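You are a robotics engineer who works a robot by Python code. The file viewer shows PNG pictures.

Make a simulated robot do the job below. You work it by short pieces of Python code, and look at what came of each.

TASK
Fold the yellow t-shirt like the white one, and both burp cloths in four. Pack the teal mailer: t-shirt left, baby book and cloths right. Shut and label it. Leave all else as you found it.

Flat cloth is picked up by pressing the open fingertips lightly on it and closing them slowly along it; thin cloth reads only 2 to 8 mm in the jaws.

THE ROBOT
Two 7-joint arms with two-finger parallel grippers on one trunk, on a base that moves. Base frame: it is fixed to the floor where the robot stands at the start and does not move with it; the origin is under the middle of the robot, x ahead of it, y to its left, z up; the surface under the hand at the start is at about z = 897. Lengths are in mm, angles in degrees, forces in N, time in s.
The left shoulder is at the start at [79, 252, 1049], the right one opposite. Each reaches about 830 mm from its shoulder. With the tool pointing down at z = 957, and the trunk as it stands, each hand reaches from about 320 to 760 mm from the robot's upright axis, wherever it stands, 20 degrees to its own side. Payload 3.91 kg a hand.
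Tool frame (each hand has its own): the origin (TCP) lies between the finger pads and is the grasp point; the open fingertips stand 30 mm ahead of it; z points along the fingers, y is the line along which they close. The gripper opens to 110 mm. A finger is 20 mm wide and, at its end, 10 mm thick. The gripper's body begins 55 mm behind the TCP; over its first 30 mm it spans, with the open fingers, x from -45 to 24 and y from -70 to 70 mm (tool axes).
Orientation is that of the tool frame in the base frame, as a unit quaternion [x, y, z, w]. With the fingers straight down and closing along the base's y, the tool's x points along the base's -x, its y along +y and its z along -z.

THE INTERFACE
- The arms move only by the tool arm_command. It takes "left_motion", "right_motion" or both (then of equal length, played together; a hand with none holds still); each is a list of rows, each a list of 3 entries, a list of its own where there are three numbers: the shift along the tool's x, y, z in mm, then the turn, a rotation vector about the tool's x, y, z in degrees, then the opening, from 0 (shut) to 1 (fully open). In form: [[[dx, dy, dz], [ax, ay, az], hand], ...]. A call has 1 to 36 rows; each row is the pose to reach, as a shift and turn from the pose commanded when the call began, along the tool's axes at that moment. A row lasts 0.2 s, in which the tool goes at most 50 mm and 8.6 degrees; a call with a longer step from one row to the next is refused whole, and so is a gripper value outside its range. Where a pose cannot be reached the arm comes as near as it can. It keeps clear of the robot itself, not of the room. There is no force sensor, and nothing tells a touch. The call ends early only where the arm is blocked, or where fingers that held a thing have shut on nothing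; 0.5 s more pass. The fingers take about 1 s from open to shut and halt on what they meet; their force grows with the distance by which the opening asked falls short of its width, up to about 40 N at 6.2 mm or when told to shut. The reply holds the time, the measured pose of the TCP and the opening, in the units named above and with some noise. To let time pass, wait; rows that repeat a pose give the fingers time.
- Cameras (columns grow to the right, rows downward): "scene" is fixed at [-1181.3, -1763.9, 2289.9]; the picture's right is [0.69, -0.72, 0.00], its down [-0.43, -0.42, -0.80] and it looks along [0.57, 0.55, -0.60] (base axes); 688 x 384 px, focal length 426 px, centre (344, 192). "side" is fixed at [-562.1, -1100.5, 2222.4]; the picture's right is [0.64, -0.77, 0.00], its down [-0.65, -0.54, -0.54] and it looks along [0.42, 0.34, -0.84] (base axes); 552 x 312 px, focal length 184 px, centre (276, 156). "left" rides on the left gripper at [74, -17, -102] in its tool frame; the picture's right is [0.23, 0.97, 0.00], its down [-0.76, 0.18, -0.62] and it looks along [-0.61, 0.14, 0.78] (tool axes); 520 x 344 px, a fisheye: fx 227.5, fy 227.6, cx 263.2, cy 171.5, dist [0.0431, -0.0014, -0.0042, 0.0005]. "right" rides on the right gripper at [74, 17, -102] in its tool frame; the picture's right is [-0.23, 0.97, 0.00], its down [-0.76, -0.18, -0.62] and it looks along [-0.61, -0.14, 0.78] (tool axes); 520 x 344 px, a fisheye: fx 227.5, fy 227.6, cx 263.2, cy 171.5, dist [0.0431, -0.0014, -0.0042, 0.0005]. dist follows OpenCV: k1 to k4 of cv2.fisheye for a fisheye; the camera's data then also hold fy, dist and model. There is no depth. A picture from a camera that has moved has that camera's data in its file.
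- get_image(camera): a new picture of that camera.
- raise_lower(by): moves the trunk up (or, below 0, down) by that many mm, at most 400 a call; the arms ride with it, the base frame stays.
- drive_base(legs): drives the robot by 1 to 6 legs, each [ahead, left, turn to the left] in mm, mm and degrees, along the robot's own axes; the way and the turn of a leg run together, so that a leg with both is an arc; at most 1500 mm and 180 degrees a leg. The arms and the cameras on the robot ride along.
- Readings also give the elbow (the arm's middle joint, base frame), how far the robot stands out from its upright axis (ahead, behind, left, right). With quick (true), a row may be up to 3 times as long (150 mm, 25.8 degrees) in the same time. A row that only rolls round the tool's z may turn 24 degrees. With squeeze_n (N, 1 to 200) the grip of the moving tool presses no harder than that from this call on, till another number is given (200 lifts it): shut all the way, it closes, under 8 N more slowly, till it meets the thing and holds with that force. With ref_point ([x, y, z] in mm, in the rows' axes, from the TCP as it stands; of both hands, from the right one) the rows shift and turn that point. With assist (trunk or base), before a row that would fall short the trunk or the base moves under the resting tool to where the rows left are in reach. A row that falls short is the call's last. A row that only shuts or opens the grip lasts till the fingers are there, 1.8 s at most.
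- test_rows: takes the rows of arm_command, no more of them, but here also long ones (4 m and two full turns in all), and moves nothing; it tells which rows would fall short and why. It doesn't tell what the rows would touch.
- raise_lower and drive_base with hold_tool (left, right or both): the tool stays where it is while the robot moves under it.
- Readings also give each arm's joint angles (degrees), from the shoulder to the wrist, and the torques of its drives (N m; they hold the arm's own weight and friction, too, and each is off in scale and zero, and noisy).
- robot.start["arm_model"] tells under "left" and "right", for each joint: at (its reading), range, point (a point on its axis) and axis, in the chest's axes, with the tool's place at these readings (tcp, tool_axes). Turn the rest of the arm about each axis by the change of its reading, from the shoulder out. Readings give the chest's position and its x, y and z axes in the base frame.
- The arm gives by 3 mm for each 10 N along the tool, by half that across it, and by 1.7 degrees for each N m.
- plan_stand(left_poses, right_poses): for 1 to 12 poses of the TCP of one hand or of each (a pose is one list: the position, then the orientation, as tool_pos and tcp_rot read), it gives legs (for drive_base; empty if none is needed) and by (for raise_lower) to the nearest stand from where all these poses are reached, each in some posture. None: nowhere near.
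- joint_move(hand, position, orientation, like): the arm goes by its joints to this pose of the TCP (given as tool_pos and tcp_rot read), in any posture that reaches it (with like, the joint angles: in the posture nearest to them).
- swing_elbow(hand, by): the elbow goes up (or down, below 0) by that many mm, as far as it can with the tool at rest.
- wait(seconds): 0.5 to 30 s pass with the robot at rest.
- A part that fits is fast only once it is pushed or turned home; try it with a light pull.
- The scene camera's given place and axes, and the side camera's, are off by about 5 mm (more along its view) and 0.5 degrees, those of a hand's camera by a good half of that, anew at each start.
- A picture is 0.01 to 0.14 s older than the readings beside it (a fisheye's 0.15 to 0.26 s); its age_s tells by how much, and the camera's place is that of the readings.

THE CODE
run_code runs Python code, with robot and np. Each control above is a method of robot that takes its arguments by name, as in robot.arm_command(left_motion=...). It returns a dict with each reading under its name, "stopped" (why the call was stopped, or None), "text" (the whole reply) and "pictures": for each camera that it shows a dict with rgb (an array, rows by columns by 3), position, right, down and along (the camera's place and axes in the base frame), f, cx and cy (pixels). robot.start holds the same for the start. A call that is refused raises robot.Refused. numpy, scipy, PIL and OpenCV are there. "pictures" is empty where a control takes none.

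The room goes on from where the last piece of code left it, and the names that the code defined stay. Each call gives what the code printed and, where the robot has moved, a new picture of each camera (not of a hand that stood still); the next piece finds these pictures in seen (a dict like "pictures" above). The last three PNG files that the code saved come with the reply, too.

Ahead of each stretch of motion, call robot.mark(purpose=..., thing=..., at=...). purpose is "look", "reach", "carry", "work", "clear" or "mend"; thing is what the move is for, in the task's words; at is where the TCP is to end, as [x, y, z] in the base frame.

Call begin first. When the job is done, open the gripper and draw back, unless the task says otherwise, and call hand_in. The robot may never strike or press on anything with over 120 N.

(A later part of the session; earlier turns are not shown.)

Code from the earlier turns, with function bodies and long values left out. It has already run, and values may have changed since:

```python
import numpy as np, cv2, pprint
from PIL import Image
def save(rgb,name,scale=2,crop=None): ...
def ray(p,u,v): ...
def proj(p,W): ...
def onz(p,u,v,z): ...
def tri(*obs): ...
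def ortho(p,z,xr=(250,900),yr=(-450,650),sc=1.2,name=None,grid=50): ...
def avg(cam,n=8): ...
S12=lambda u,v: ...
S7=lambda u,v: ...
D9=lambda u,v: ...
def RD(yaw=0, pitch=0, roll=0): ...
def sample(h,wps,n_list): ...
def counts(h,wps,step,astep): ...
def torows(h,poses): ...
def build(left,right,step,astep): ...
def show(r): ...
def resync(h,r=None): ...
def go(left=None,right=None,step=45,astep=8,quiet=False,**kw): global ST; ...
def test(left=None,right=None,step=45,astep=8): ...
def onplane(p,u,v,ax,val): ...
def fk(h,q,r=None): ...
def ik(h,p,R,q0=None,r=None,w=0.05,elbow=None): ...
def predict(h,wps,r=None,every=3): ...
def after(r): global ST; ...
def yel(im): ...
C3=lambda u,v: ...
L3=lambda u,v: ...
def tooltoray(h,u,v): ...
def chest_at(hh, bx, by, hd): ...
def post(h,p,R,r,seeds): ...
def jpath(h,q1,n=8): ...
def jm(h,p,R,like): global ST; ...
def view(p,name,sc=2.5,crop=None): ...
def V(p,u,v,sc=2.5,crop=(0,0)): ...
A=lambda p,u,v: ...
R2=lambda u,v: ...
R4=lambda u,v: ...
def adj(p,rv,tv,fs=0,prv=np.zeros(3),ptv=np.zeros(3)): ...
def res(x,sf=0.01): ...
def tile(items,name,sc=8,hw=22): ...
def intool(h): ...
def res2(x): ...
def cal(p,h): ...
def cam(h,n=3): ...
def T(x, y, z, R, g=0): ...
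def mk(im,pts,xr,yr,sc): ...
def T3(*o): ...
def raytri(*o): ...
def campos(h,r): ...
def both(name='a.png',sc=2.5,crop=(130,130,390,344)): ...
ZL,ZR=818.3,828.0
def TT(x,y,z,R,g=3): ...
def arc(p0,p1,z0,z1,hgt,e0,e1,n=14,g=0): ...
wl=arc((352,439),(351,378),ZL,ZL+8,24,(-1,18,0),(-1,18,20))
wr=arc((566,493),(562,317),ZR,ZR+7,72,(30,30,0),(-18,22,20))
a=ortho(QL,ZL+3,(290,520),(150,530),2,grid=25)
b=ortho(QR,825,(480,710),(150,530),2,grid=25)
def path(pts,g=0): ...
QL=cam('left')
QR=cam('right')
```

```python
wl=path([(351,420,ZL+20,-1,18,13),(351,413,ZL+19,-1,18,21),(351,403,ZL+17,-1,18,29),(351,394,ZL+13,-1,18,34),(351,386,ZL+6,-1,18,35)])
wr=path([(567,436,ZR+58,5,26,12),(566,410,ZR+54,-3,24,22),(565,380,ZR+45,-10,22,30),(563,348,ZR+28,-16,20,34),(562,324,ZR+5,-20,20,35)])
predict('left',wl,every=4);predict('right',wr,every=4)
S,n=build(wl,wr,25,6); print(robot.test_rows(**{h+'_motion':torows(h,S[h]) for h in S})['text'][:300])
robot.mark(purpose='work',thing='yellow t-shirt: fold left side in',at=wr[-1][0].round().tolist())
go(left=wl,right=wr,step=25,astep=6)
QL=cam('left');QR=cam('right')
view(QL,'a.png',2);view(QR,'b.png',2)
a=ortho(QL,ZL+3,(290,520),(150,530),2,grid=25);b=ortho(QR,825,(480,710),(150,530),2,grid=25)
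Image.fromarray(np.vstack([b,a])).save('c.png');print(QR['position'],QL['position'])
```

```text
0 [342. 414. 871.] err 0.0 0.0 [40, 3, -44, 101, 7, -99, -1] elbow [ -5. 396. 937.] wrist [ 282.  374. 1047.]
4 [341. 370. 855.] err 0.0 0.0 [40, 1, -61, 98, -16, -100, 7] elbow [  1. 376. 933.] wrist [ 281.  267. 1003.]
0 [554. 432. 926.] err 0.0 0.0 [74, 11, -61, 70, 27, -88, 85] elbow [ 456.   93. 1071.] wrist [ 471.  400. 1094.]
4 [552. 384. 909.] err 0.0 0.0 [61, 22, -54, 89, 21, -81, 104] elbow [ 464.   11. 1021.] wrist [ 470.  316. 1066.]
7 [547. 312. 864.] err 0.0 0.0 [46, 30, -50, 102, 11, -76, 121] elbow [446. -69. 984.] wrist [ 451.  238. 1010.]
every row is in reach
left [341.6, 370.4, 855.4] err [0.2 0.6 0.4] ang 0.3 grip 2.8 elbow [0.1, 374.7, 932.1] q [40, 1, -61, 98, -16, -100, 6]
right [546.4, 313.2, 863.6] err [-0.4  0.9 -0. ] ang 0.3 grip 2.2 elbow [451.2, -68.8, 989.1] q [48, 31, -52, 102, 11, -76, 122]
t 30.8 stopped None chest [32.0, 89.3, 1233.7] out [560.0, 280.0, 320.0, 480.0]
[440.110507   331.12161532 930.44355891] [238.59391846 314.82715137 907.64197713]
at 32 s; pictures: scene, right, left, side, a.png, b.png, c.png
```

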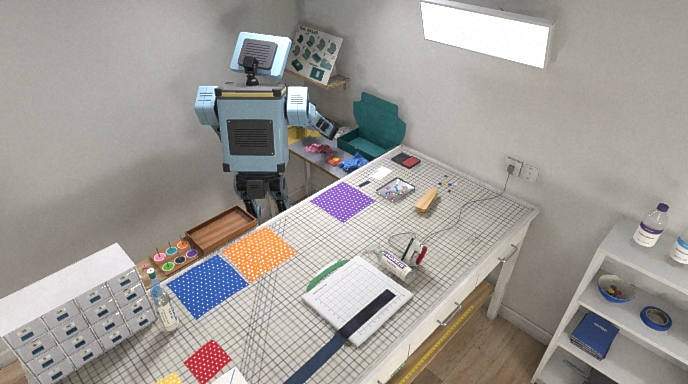

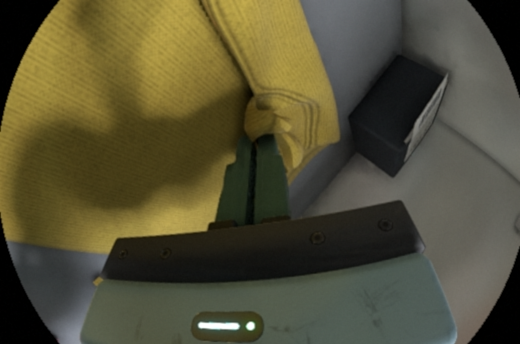

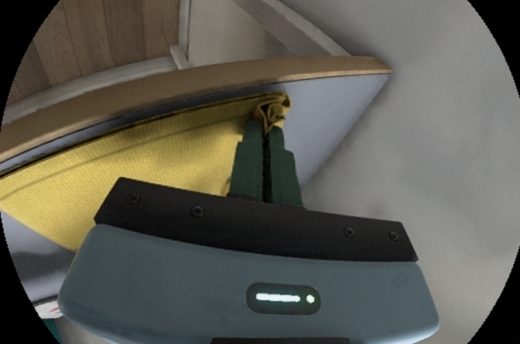

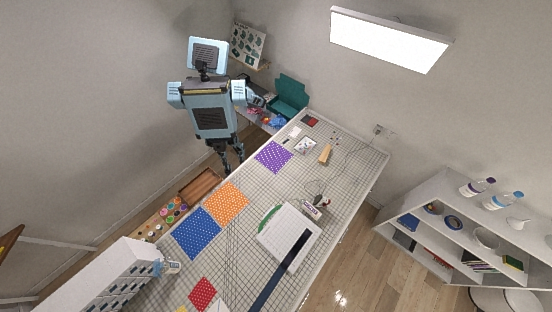

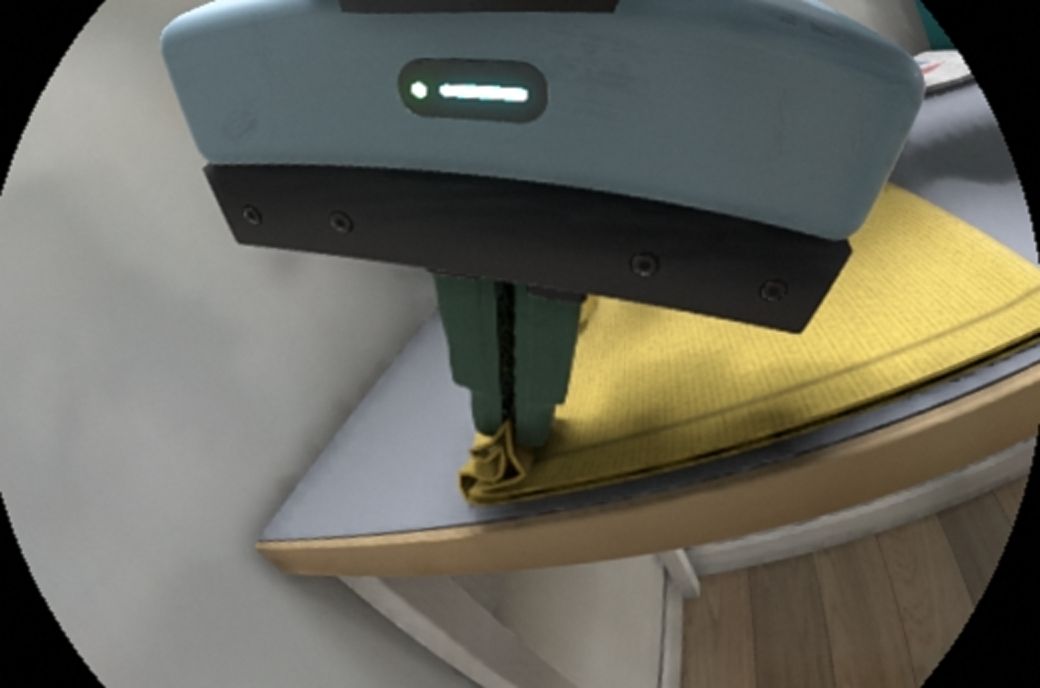

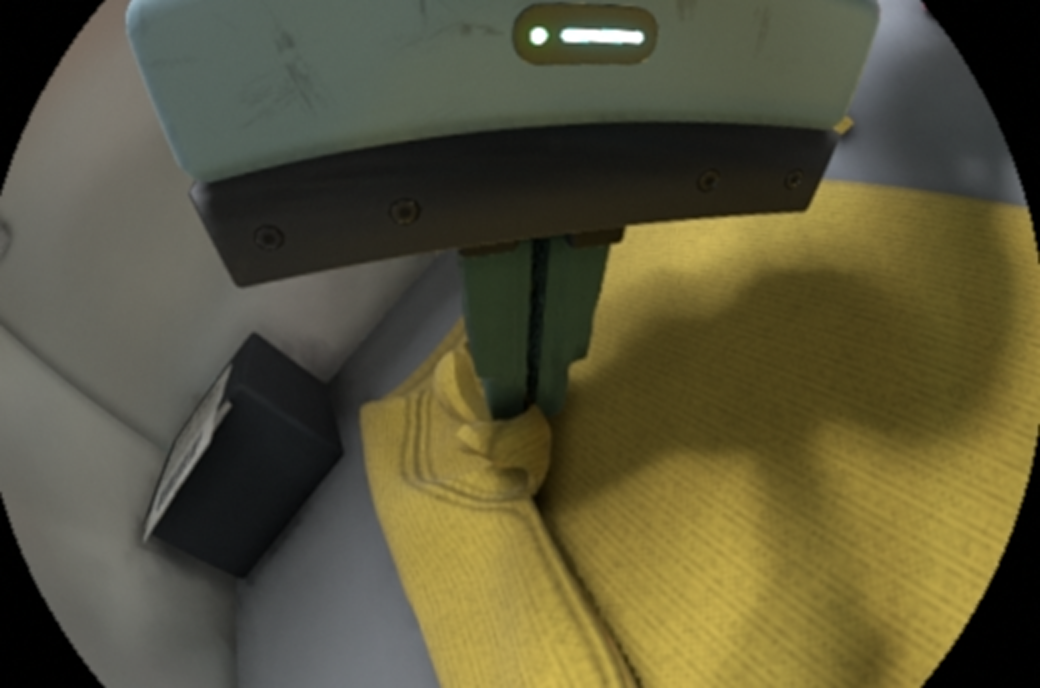

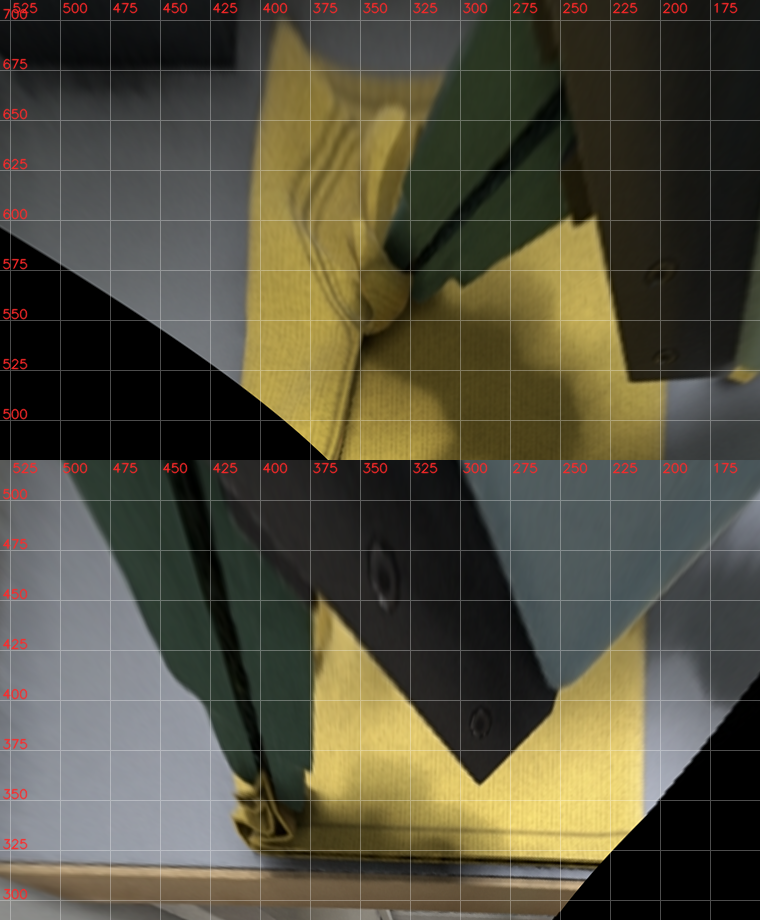

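```python
def path(pts,g=0):
    out=[]
    for p in pts:
        R=RD(*p[3:6]); gg=p[6] if len(p)>6 else g; out.append((TT(p[0],p[1],p[2],R,max(gg,3)),R,gg,p[7] if len(p)>7 else 0))
    return out
wl=path([(351,385,ZL+7,-1,18,33,18,3),(351,362,ZL+11,-1,18,18,20,2),(351,338,ZL+15,-1,18,5,22,2),(348,290,ZL+70,-1,18,0,28,2)])
wr=path([(562,323,ZR+6,-20,20,33,18,3),(563,298,ZR+9,-20,20,18,20,2),(565,268,ZR+14,-20,20,5,22,2),(560,215,ZR+75,-20,15,0,28,2)])
robot.mark(purpose='clear',thing='yellow t-shirt',at=wr[-1][0].round().tolist())
go(left=wl,right=wr)
QL=cam('left');QR=cam('right')
view(QL,'a.png',2);view(QR,'b.png',2)
a=ortho(QL,819,(290,520),(80,460),2,grid=25);b=ortho(QR,824,(480,710),(80,460),2,grid=25)
Image.fromarray(np.vstack([b,a])).save('c.png');print(QR['position'],QL['position'])
```

```text
left [339.0, 290.3, 919.1] err [ 0.3  0.1 -0.7] ang 0.3 grip 28.0 elbow [24.0, 325.2, 932.1] q [36, -9, -45, 108, 8, -111, 6]
right [552.3, 218.1, 933.7] err [-0.4  0.4 -0.7] ang 0.2 grip 27.7 elbow [504.0, -66.9, 1053.9] q [62, 38, -52, 104, 45, -110, 110]
t 34.1 stopped None chest [32.3, 89.7, 1233.3] out [530.0, 280.0, 320.0, 520.0]
[ 465.54194688  273.32736619 1008.98061133] [236.80706908 275.46826758 995.58193719]
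at 34 s; pictures: scene, right, left, side, a.png, b.png, c.png
```

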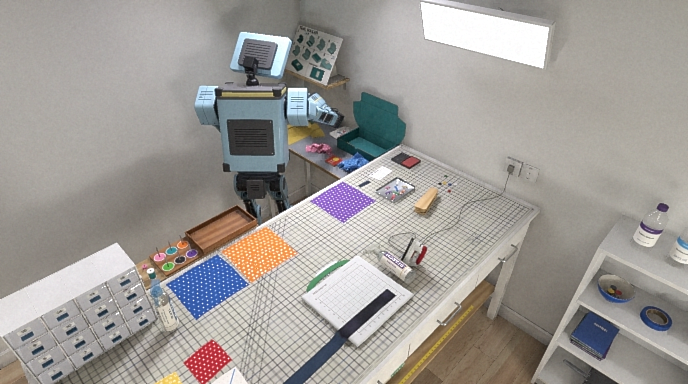

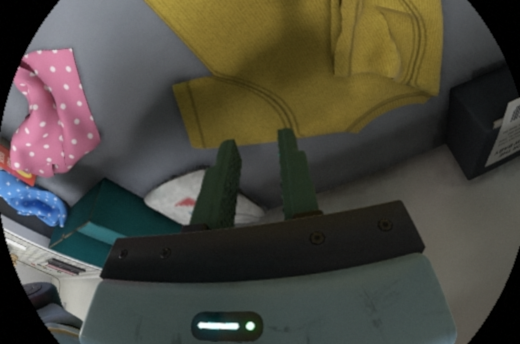

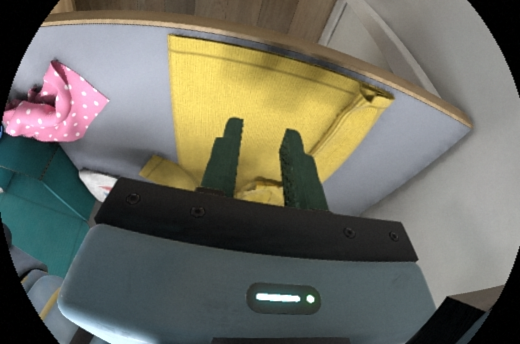

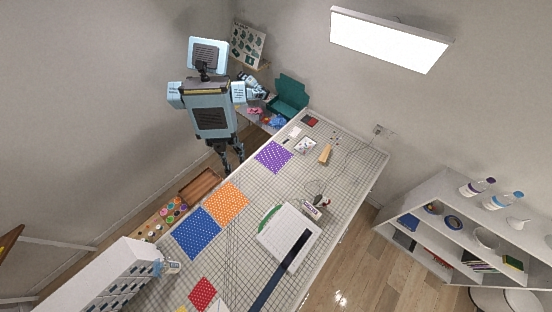

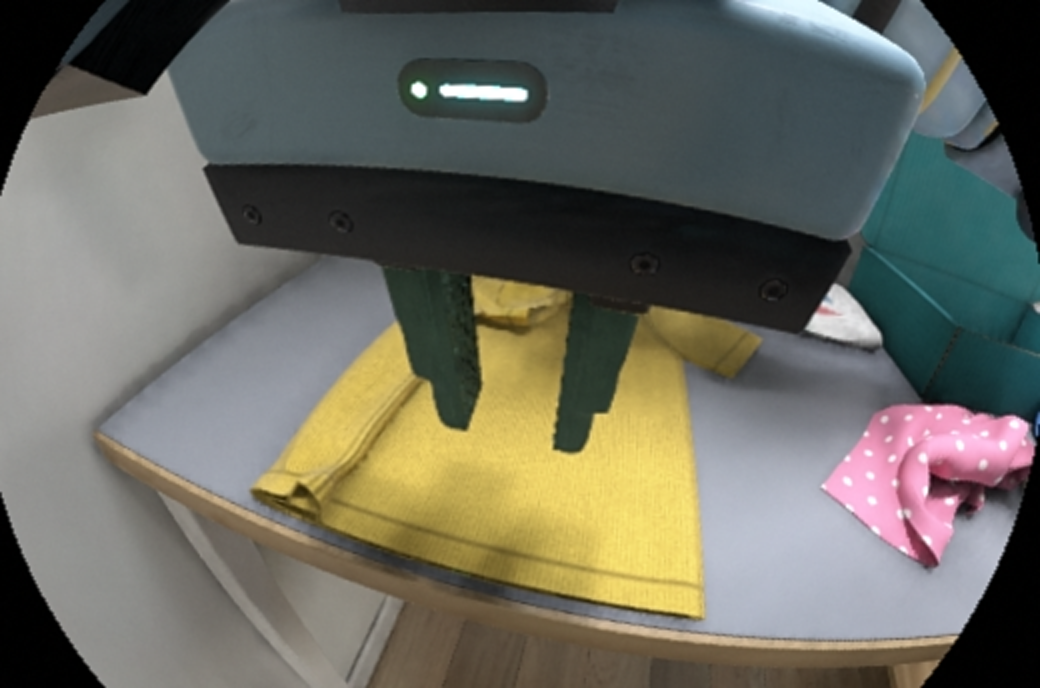

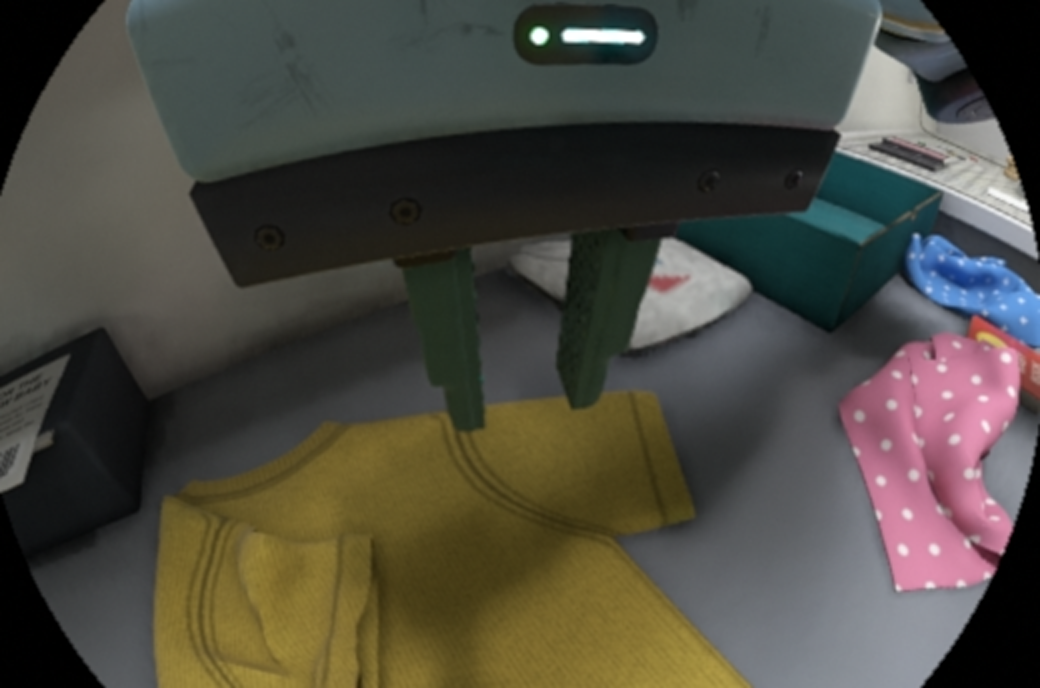

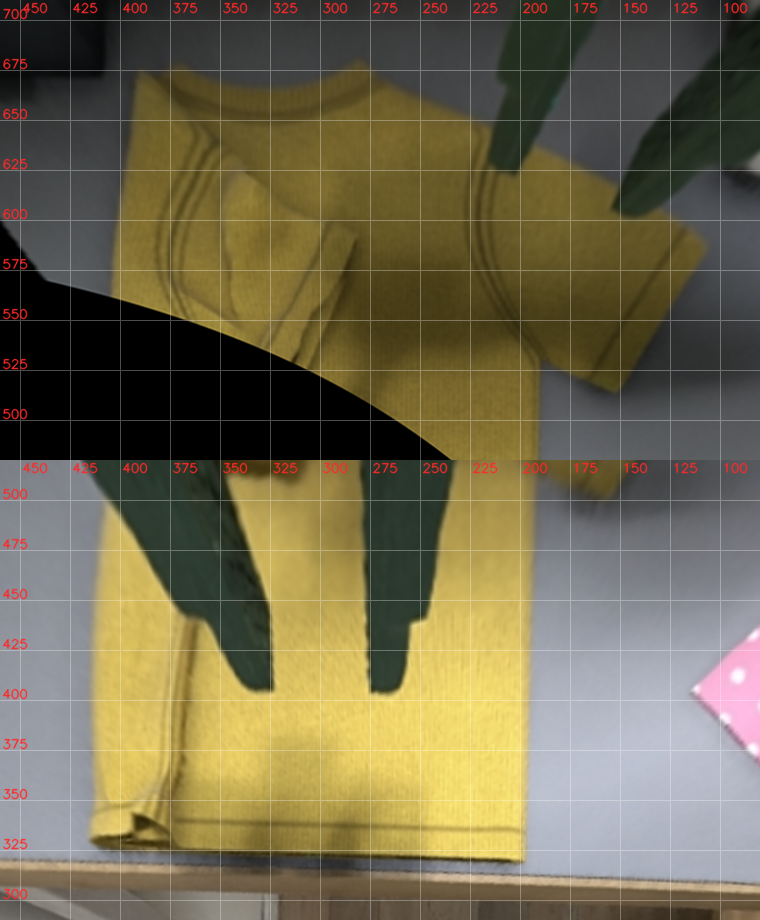

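```python
RLh=RD(-1,18);RRc=RD(-30,22)
wl=[(T(346,210,845,RLh),RLh,26),(T(346,210,822,RLh),RLh,26,2),(T(346,210,815,RLh),RLh,26,2)]
wr=[(T(550,145,850,RRc),RRc,27),(T(550,145,827,RRc),RRc,27,2),(T(550,145,820,RRc),RRc,27,2)]
fl=path([(346,214,840,-1,18,-5),(346,228,852,-1,18,-14),(346,255,853,-1,18,-25),(345,283,842,-1,18,-33),(344,304,825,-1,18,-35)])
fr=path([(550,152,858,-24,22,-5),(549,185,882,-12,22,-14),(548,243,884,2,24,-25),(546,300,864,14,26,-33),(545,341,833,22,28,-35)])
predict('left',wl+fl,every=3);predict('right',wr+fr,every=3);test(left=wl+fl,right=wr+fr)
```

```text
0 [338. 263. 905.] err 0.0 0.0 [34, -10, -49, 107, 6, -109, 9] elbow [ 18. 311. 928.] wrist [ 279.  264. 1086.]
3 [337. 210. 865.] err 0.0 0.0 [29, -12, -55, 102, 1, -102, 13] elbow [  5. 284. 921.] wrist [ 278.  211. 1046.]
6 [337. 210. 846.] err 0.0 0.0 [28, -11, -56, 100, 1, -99, 13] elbow [ -1. 285. 918.] wrist [ 278.  211. 1027.]
9 [337. 235. 885.] err 0.0 0.0 [29, -11, -44, 105, 15, -103, 9] elbow [  4. 290. 920.] wrist [ 279.  280. 1060.]
12 [336. 299. 873.] err 0.0 0.0 [30, -10, -25, 98, 35, -103, 0] elbow [  1. 313. 920.] wrist [ 279.  398. 1025.]
13 [335. 321. 856.] err 0.0 0.0 [31, -8, -22, 94, 38, -101, -4] elbow [ -1. 324. 920.] wrist [ 278.  425. 1004.]
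0 [546. 184. 908.] err 0.0 0.0 [57, 41, -53, 109, 41, -110, 116] elbow [ 498.  -96. 1044.] wrist [ 492.  210. 1088.]
3 [540. 151. 858.] err 0.0 0.0 [51, 44, -56, 109, 35, -107, 122] elbow [ 485. -122. 1030.] wrist [ 479.  186. 1035.]
6 [541. 159. 890.] err 0.0 0.0 [56, 43, -56, 110, 39, -112, 116] elbow [ 495. -106. 1042.] wrist [ 482.  202. 1065.]
9 [538. 214. 915.] err 0.0 0.0 [75, 35, -76, 99, 49, -114, 104] elbow [ 520.  -29. 1092.] wrist [ 471.  276. 1082.]
12 [533. 283. 905.] err 0.0 0.0 [83, 21, -88, 84, 47, -112, 89] elbow [ 500.   55. 1108.] wrist [ 441.  354. 1056.]
15 [526. 350. 863.] err 0.0 0.0 [83, 8, -96, 66, 40, -102, 75] elbow [ 455.  117. 1099.] wrist [ 408.  406. 1001.]
17 rows: every row is in reach
at 34 s; pictures: scene, side
```

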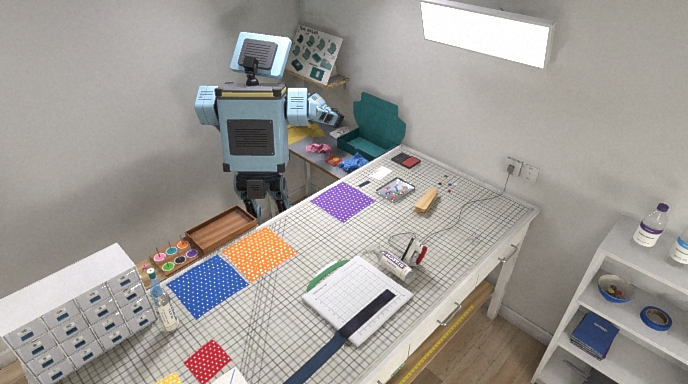

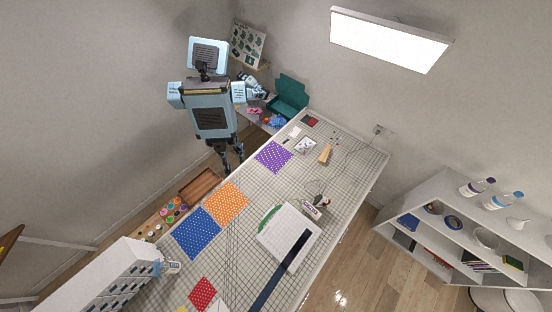

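```python
robot.mark(purpose='reach',thing='yellow t-shirt right hem corner and sleeve',at=wr[-1][0].round().tolist())
go(left=wl,right=wr)
both()
```

```text
left [336.3, 210.0, 849.3] err [-0.4 -0.2  2.8] ang 0.1 grip 25.1 elbow [11.9, 328.1, 927.9] q [36, -6, -62, 100, 10, -98, 22]
right [540.1, 151.3, 857.7] err [-0.2  0.7  6.3] ang 0.6 grip 27.3 elbow [491.8, -121.9, 1041.0] q [54, 45, -60, 109, 37, -104, 124]
t 36.1 stopped None chest [30.4, 88.7, 1233.8] out [470.0, 280.0, 310.0, 550.0]
at 36 s; pictures: scene, right, left, side, a.png
```

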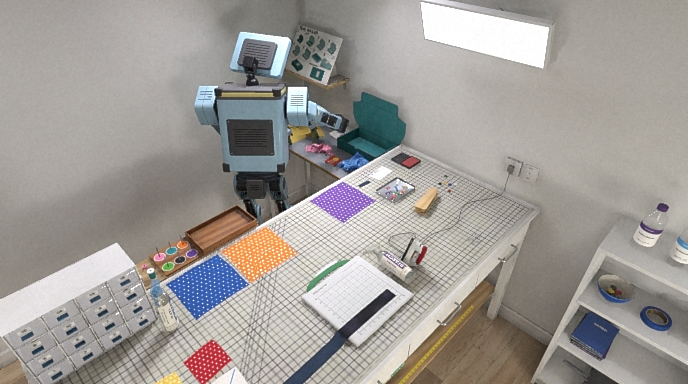

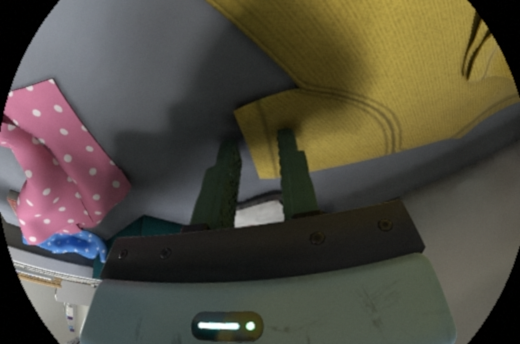

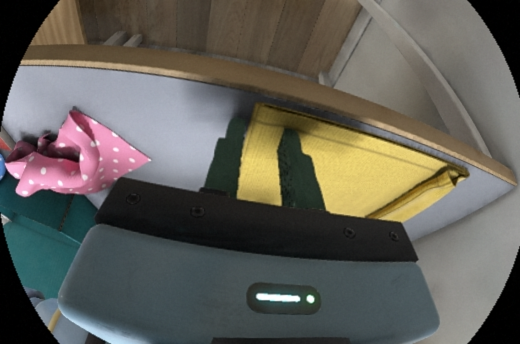

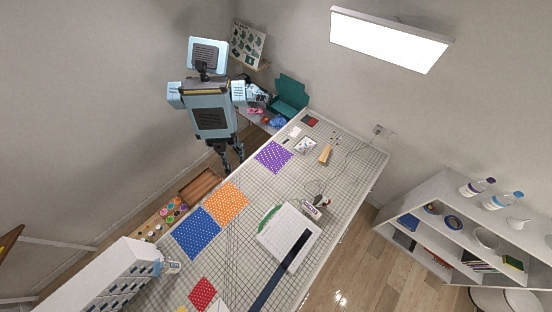

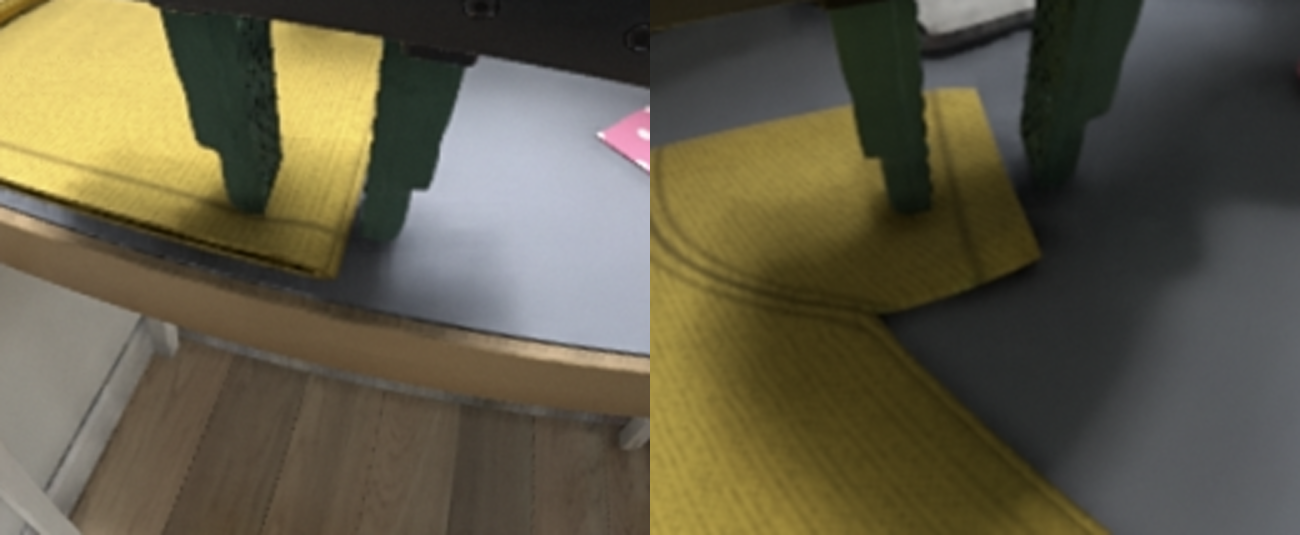

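```python
ZR=826.3
robot.mark(purpose='work',thing='yellow t-shirt: pinch right side',at=T(550,145,822,RRc).round().tolist())
go(left=[(T(346,210,814,RLh),RLh,24,1),(None,None,0,7)],right=[(T(550,145,822,RRc),RRc,25,1),(None,None,0,7)])
both()
QL=cam('left');QR=cam('right')
a=ortho(QL,818,(290,520),(80,460),2,grid=25);b=ortho(QR,825,(480,710),(80,460),2,grid=25)
Image.fromarray(np.vstack([b,a])).save('c.png')
```

```text
left [336.3, 210.0, 849.1] err [-0.4 -0.2  3.6] ang 0.4 grip 2.1 elbow [10.9, 328.0, 926.9] q [35, -6, -62, 100, 9, -98, 22]
right [540.7, 152.6, 858.1] err [0.4 2.  4.7] ang 0.4 grip 2.2 elbow [492.0, -121.1, 1041.0] q [54, 45, -60, 109, 37, -104, 124]
t 39.1 stopped None chest [31.0, 89.1, 1233.6] out [480.0, 280.0, 310.0, 550.0]
at 39 s; pictures: scene, right, left, side, a.png, c.png
```

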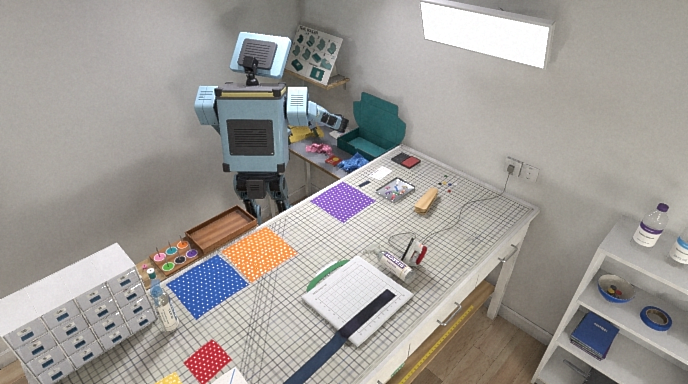

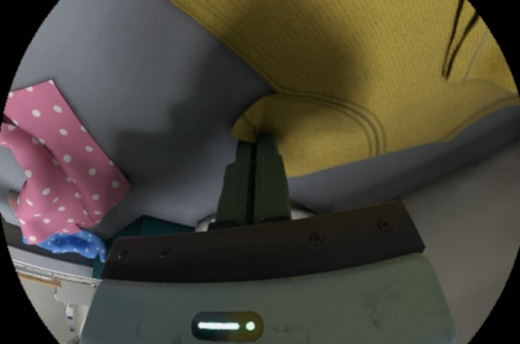

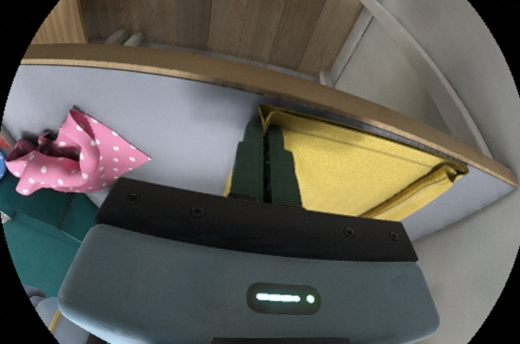

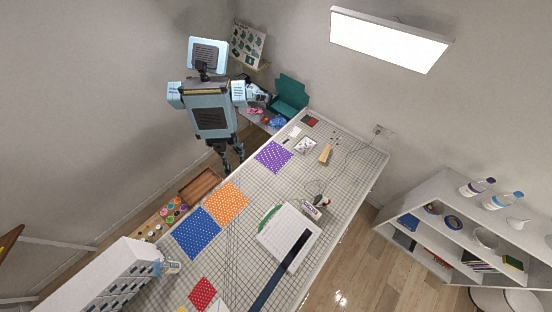

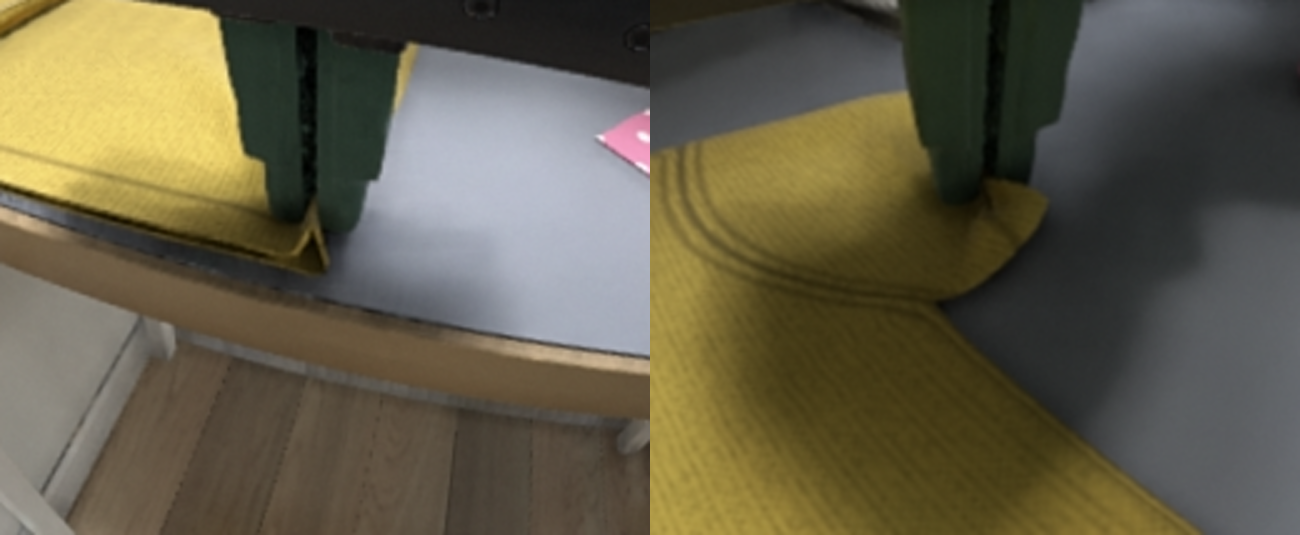

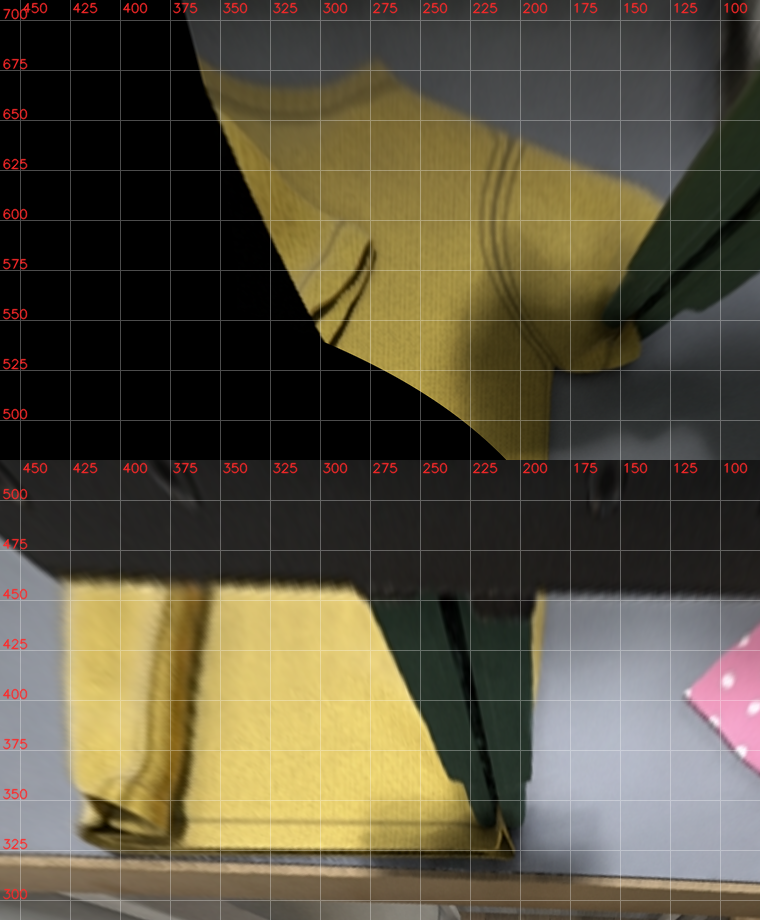

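```python
fl=path([(346,211,838,-1,18,-6),(346,226,852,-1,18,-16),(346,255,853,-1,18,-27),(345,285,843,-1,18,-34),(344,310,826,-1,18,-35)])
fr=path([(550,150,856,-24,22,-6),(549,183,878,-13,22,-16),(548,243,880,0,21,-27),(546,300,862,12,20,-34),(545,343,836,20,19,-35)])
robot.mark(purpose='work',thing='yellow t-shirt: fold right side in',at=fr[-1][0].round().tolist())
go(left=fl,right=fr,step=25,astep=6)
QL=cam('left');QR=cam('right')
view(QL,'a.png',2);view(QR,'b.png',2)
a=ortho(QL,822,(290,520),(130,480),2,grid=25);b=ortho(QR,831,(480,710),(130,480),2,grid=25)
Image.fromarray(np.vstack([b,a])).save('c.png');print(QR['position'],QL['position'])
```

```text
left [335.2, 326.7, 857.3] err [0.2 0.2 0.6] ang 0.2 grip 2.1 elbow [-13.9, 373.1, 926.0] q [35, 0, -31, 93, 48, -95, 3]
right [530.3, 355.3, 866.9] err [0.  0.4 0.3] ang 0.2 grip 2.0 elbow [444.0, 143.9, 1129.0] q [89, 3, -104, 55, 59, -98, 74]
t 42.4 stopped None chest [32.1, 89.1, 1233.8] out [600.0, 280.0, 320.0, 320.0]
[412.47575264 371.66188007 910.32413612] [233.71839465 358.37229378 929.99383439]
at 42 s; pictures: scene, right, left, side, a.png, b.png, c.png
```

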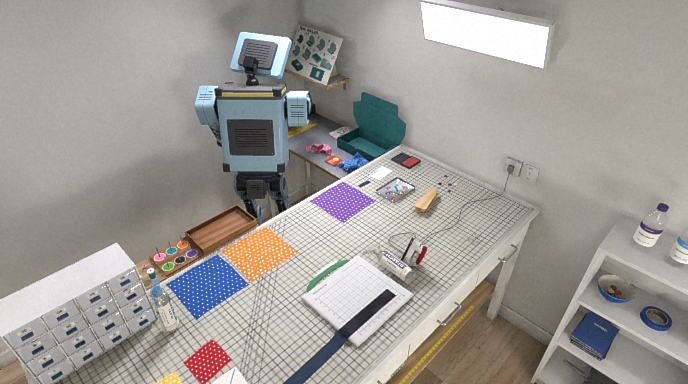

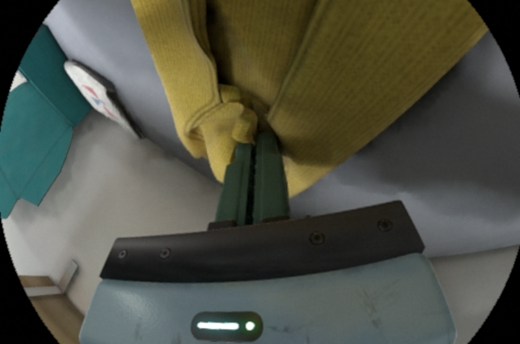

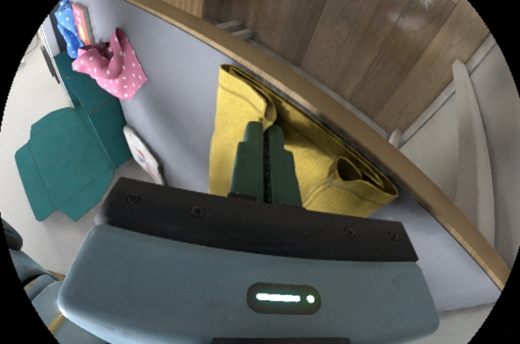

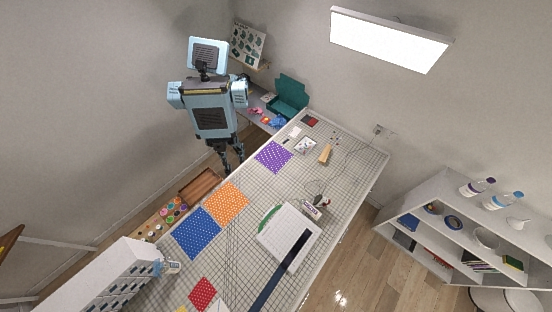

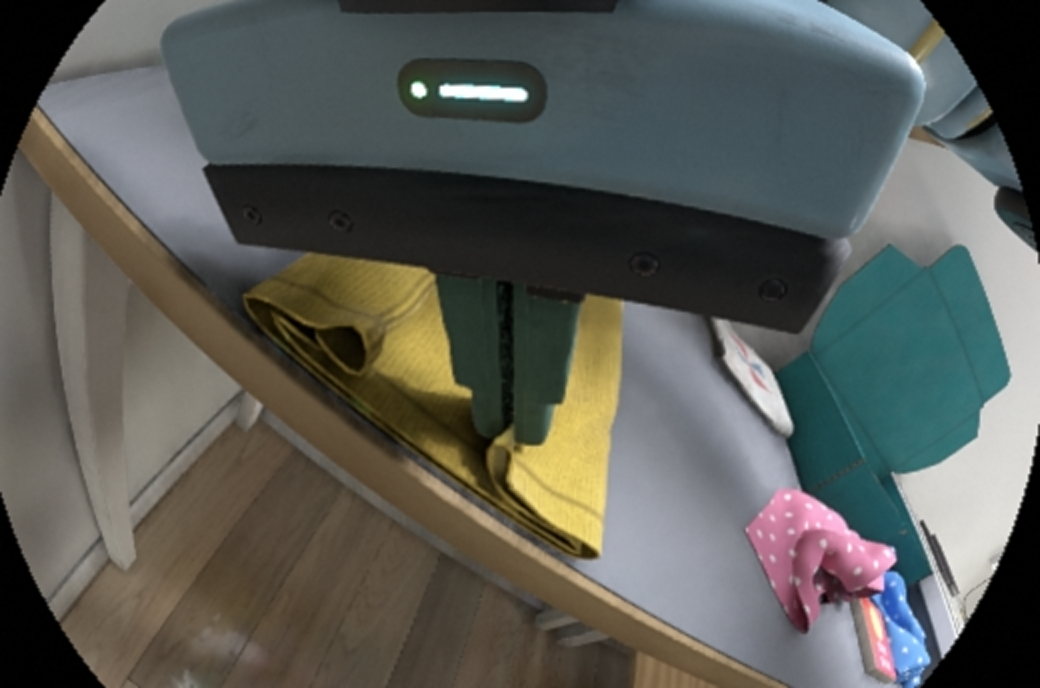

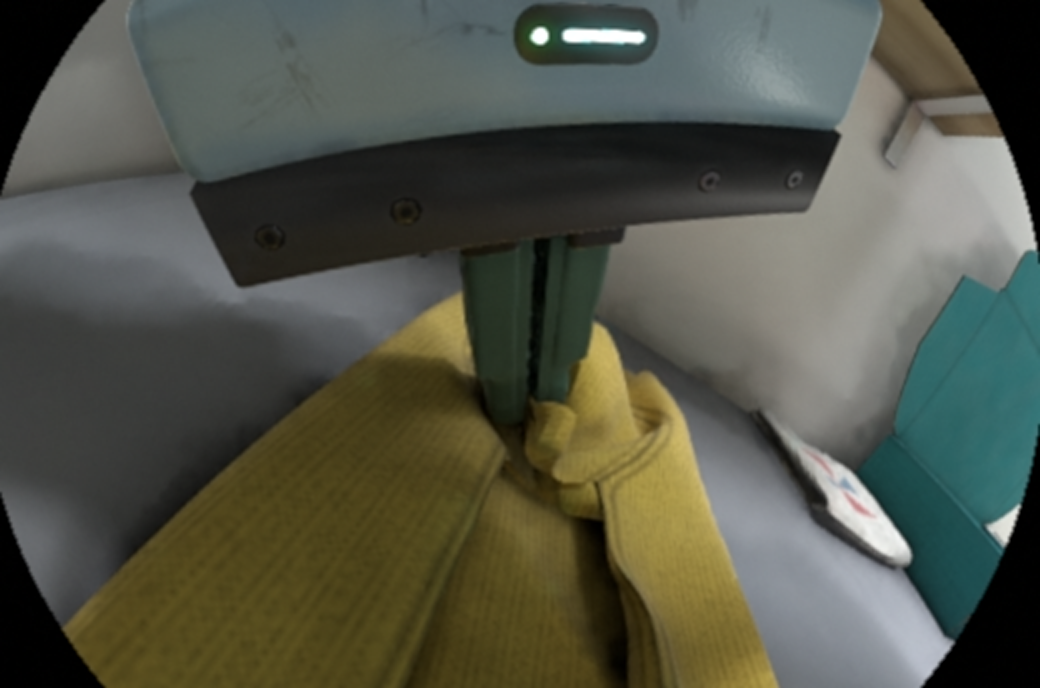

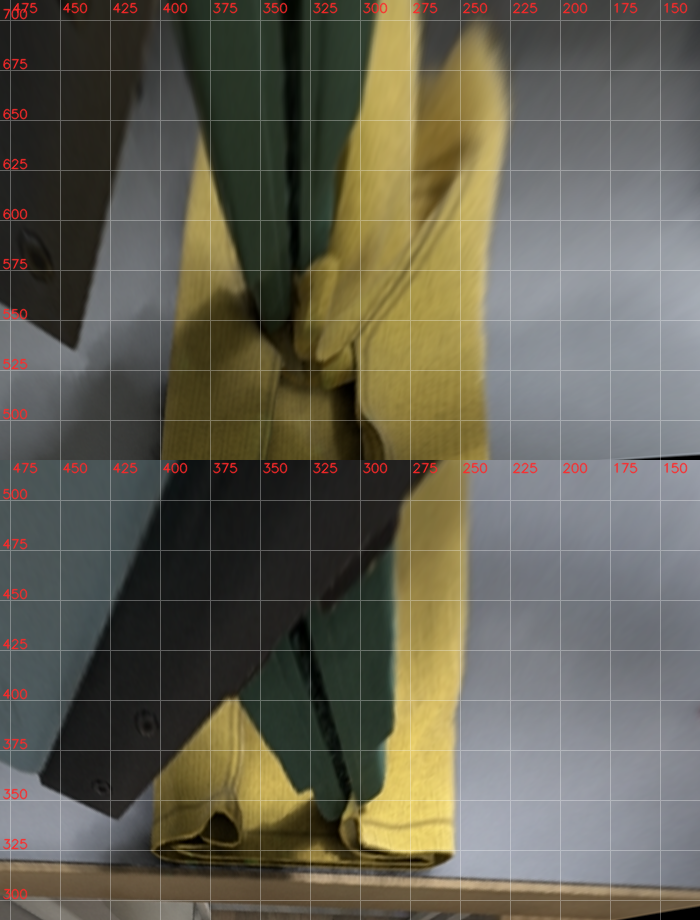

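```python
robot.mark(purpose='work',thing='yellow t-shirt: fold right side in',at=[530,375,870])
go(left=path([(344,322,826,-1,18,-35,0,2)]),right=path([(544,363,839,22,19,-35,0,2)]),quiet=True)
wl=path([(344,323,827,-1,18,-33,18,3),(344,342,831,-1,18,-20,20,2),(344,360,838,-1,18,-10,22,2),(335,385,920,-1,20,0,30,2)])
wr=path([(544,364,840,22,19,-33,18,3),(542,384,842,22,19,-20,20,2),(540,404,848,24,19,-8,22,2),(510,340,925,40,18,0,40,3)])
robot.mark(purpose='clear',thing='yellow t-shirt',at=wr[-1][0].round().tolist())
go(left=wl,right=wr)
QL=cam('left');QR=cam('right')
view(QL,'a.png',2);view(QR,'b.png',2)
a=ortho(QL,822,(290,520),(130,480),2,grid=25);b=ortho(QR,830,(480,710),(130,480),2,grid=25)
Image.fromarray(np.vstack([b,a])).save('c.png');print(QR['position'],QL['position'])
```

```text
left [324.8, 385.8, 951.5] err [0.1 0.6 0.1] ang 0.1 grip 30.1 elbow [6.9, 430.0, 958.0] q [47, 6, -41, 111, 28, -109, 10]
right [502.1, 333.8, 956.5] err [-0.8 -0.2  0. ] ang 0.3 grip 40.0 elbow [537.9, 1.0, 1175.9] q [95, 34, -92, 101, 63, -78, 74]
t 45.8 stopped None chest [32.0, 89.4, 1233.6] out [540.0, 280.0, 340.0, 480.0]
[ 409.19099265  282.75176419 1025.97655448] [ 219.96408889  370.76657317 1023.95446718]
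at 46 s; pictures: scene, right, left, side, a.png, b.png, c.png
```

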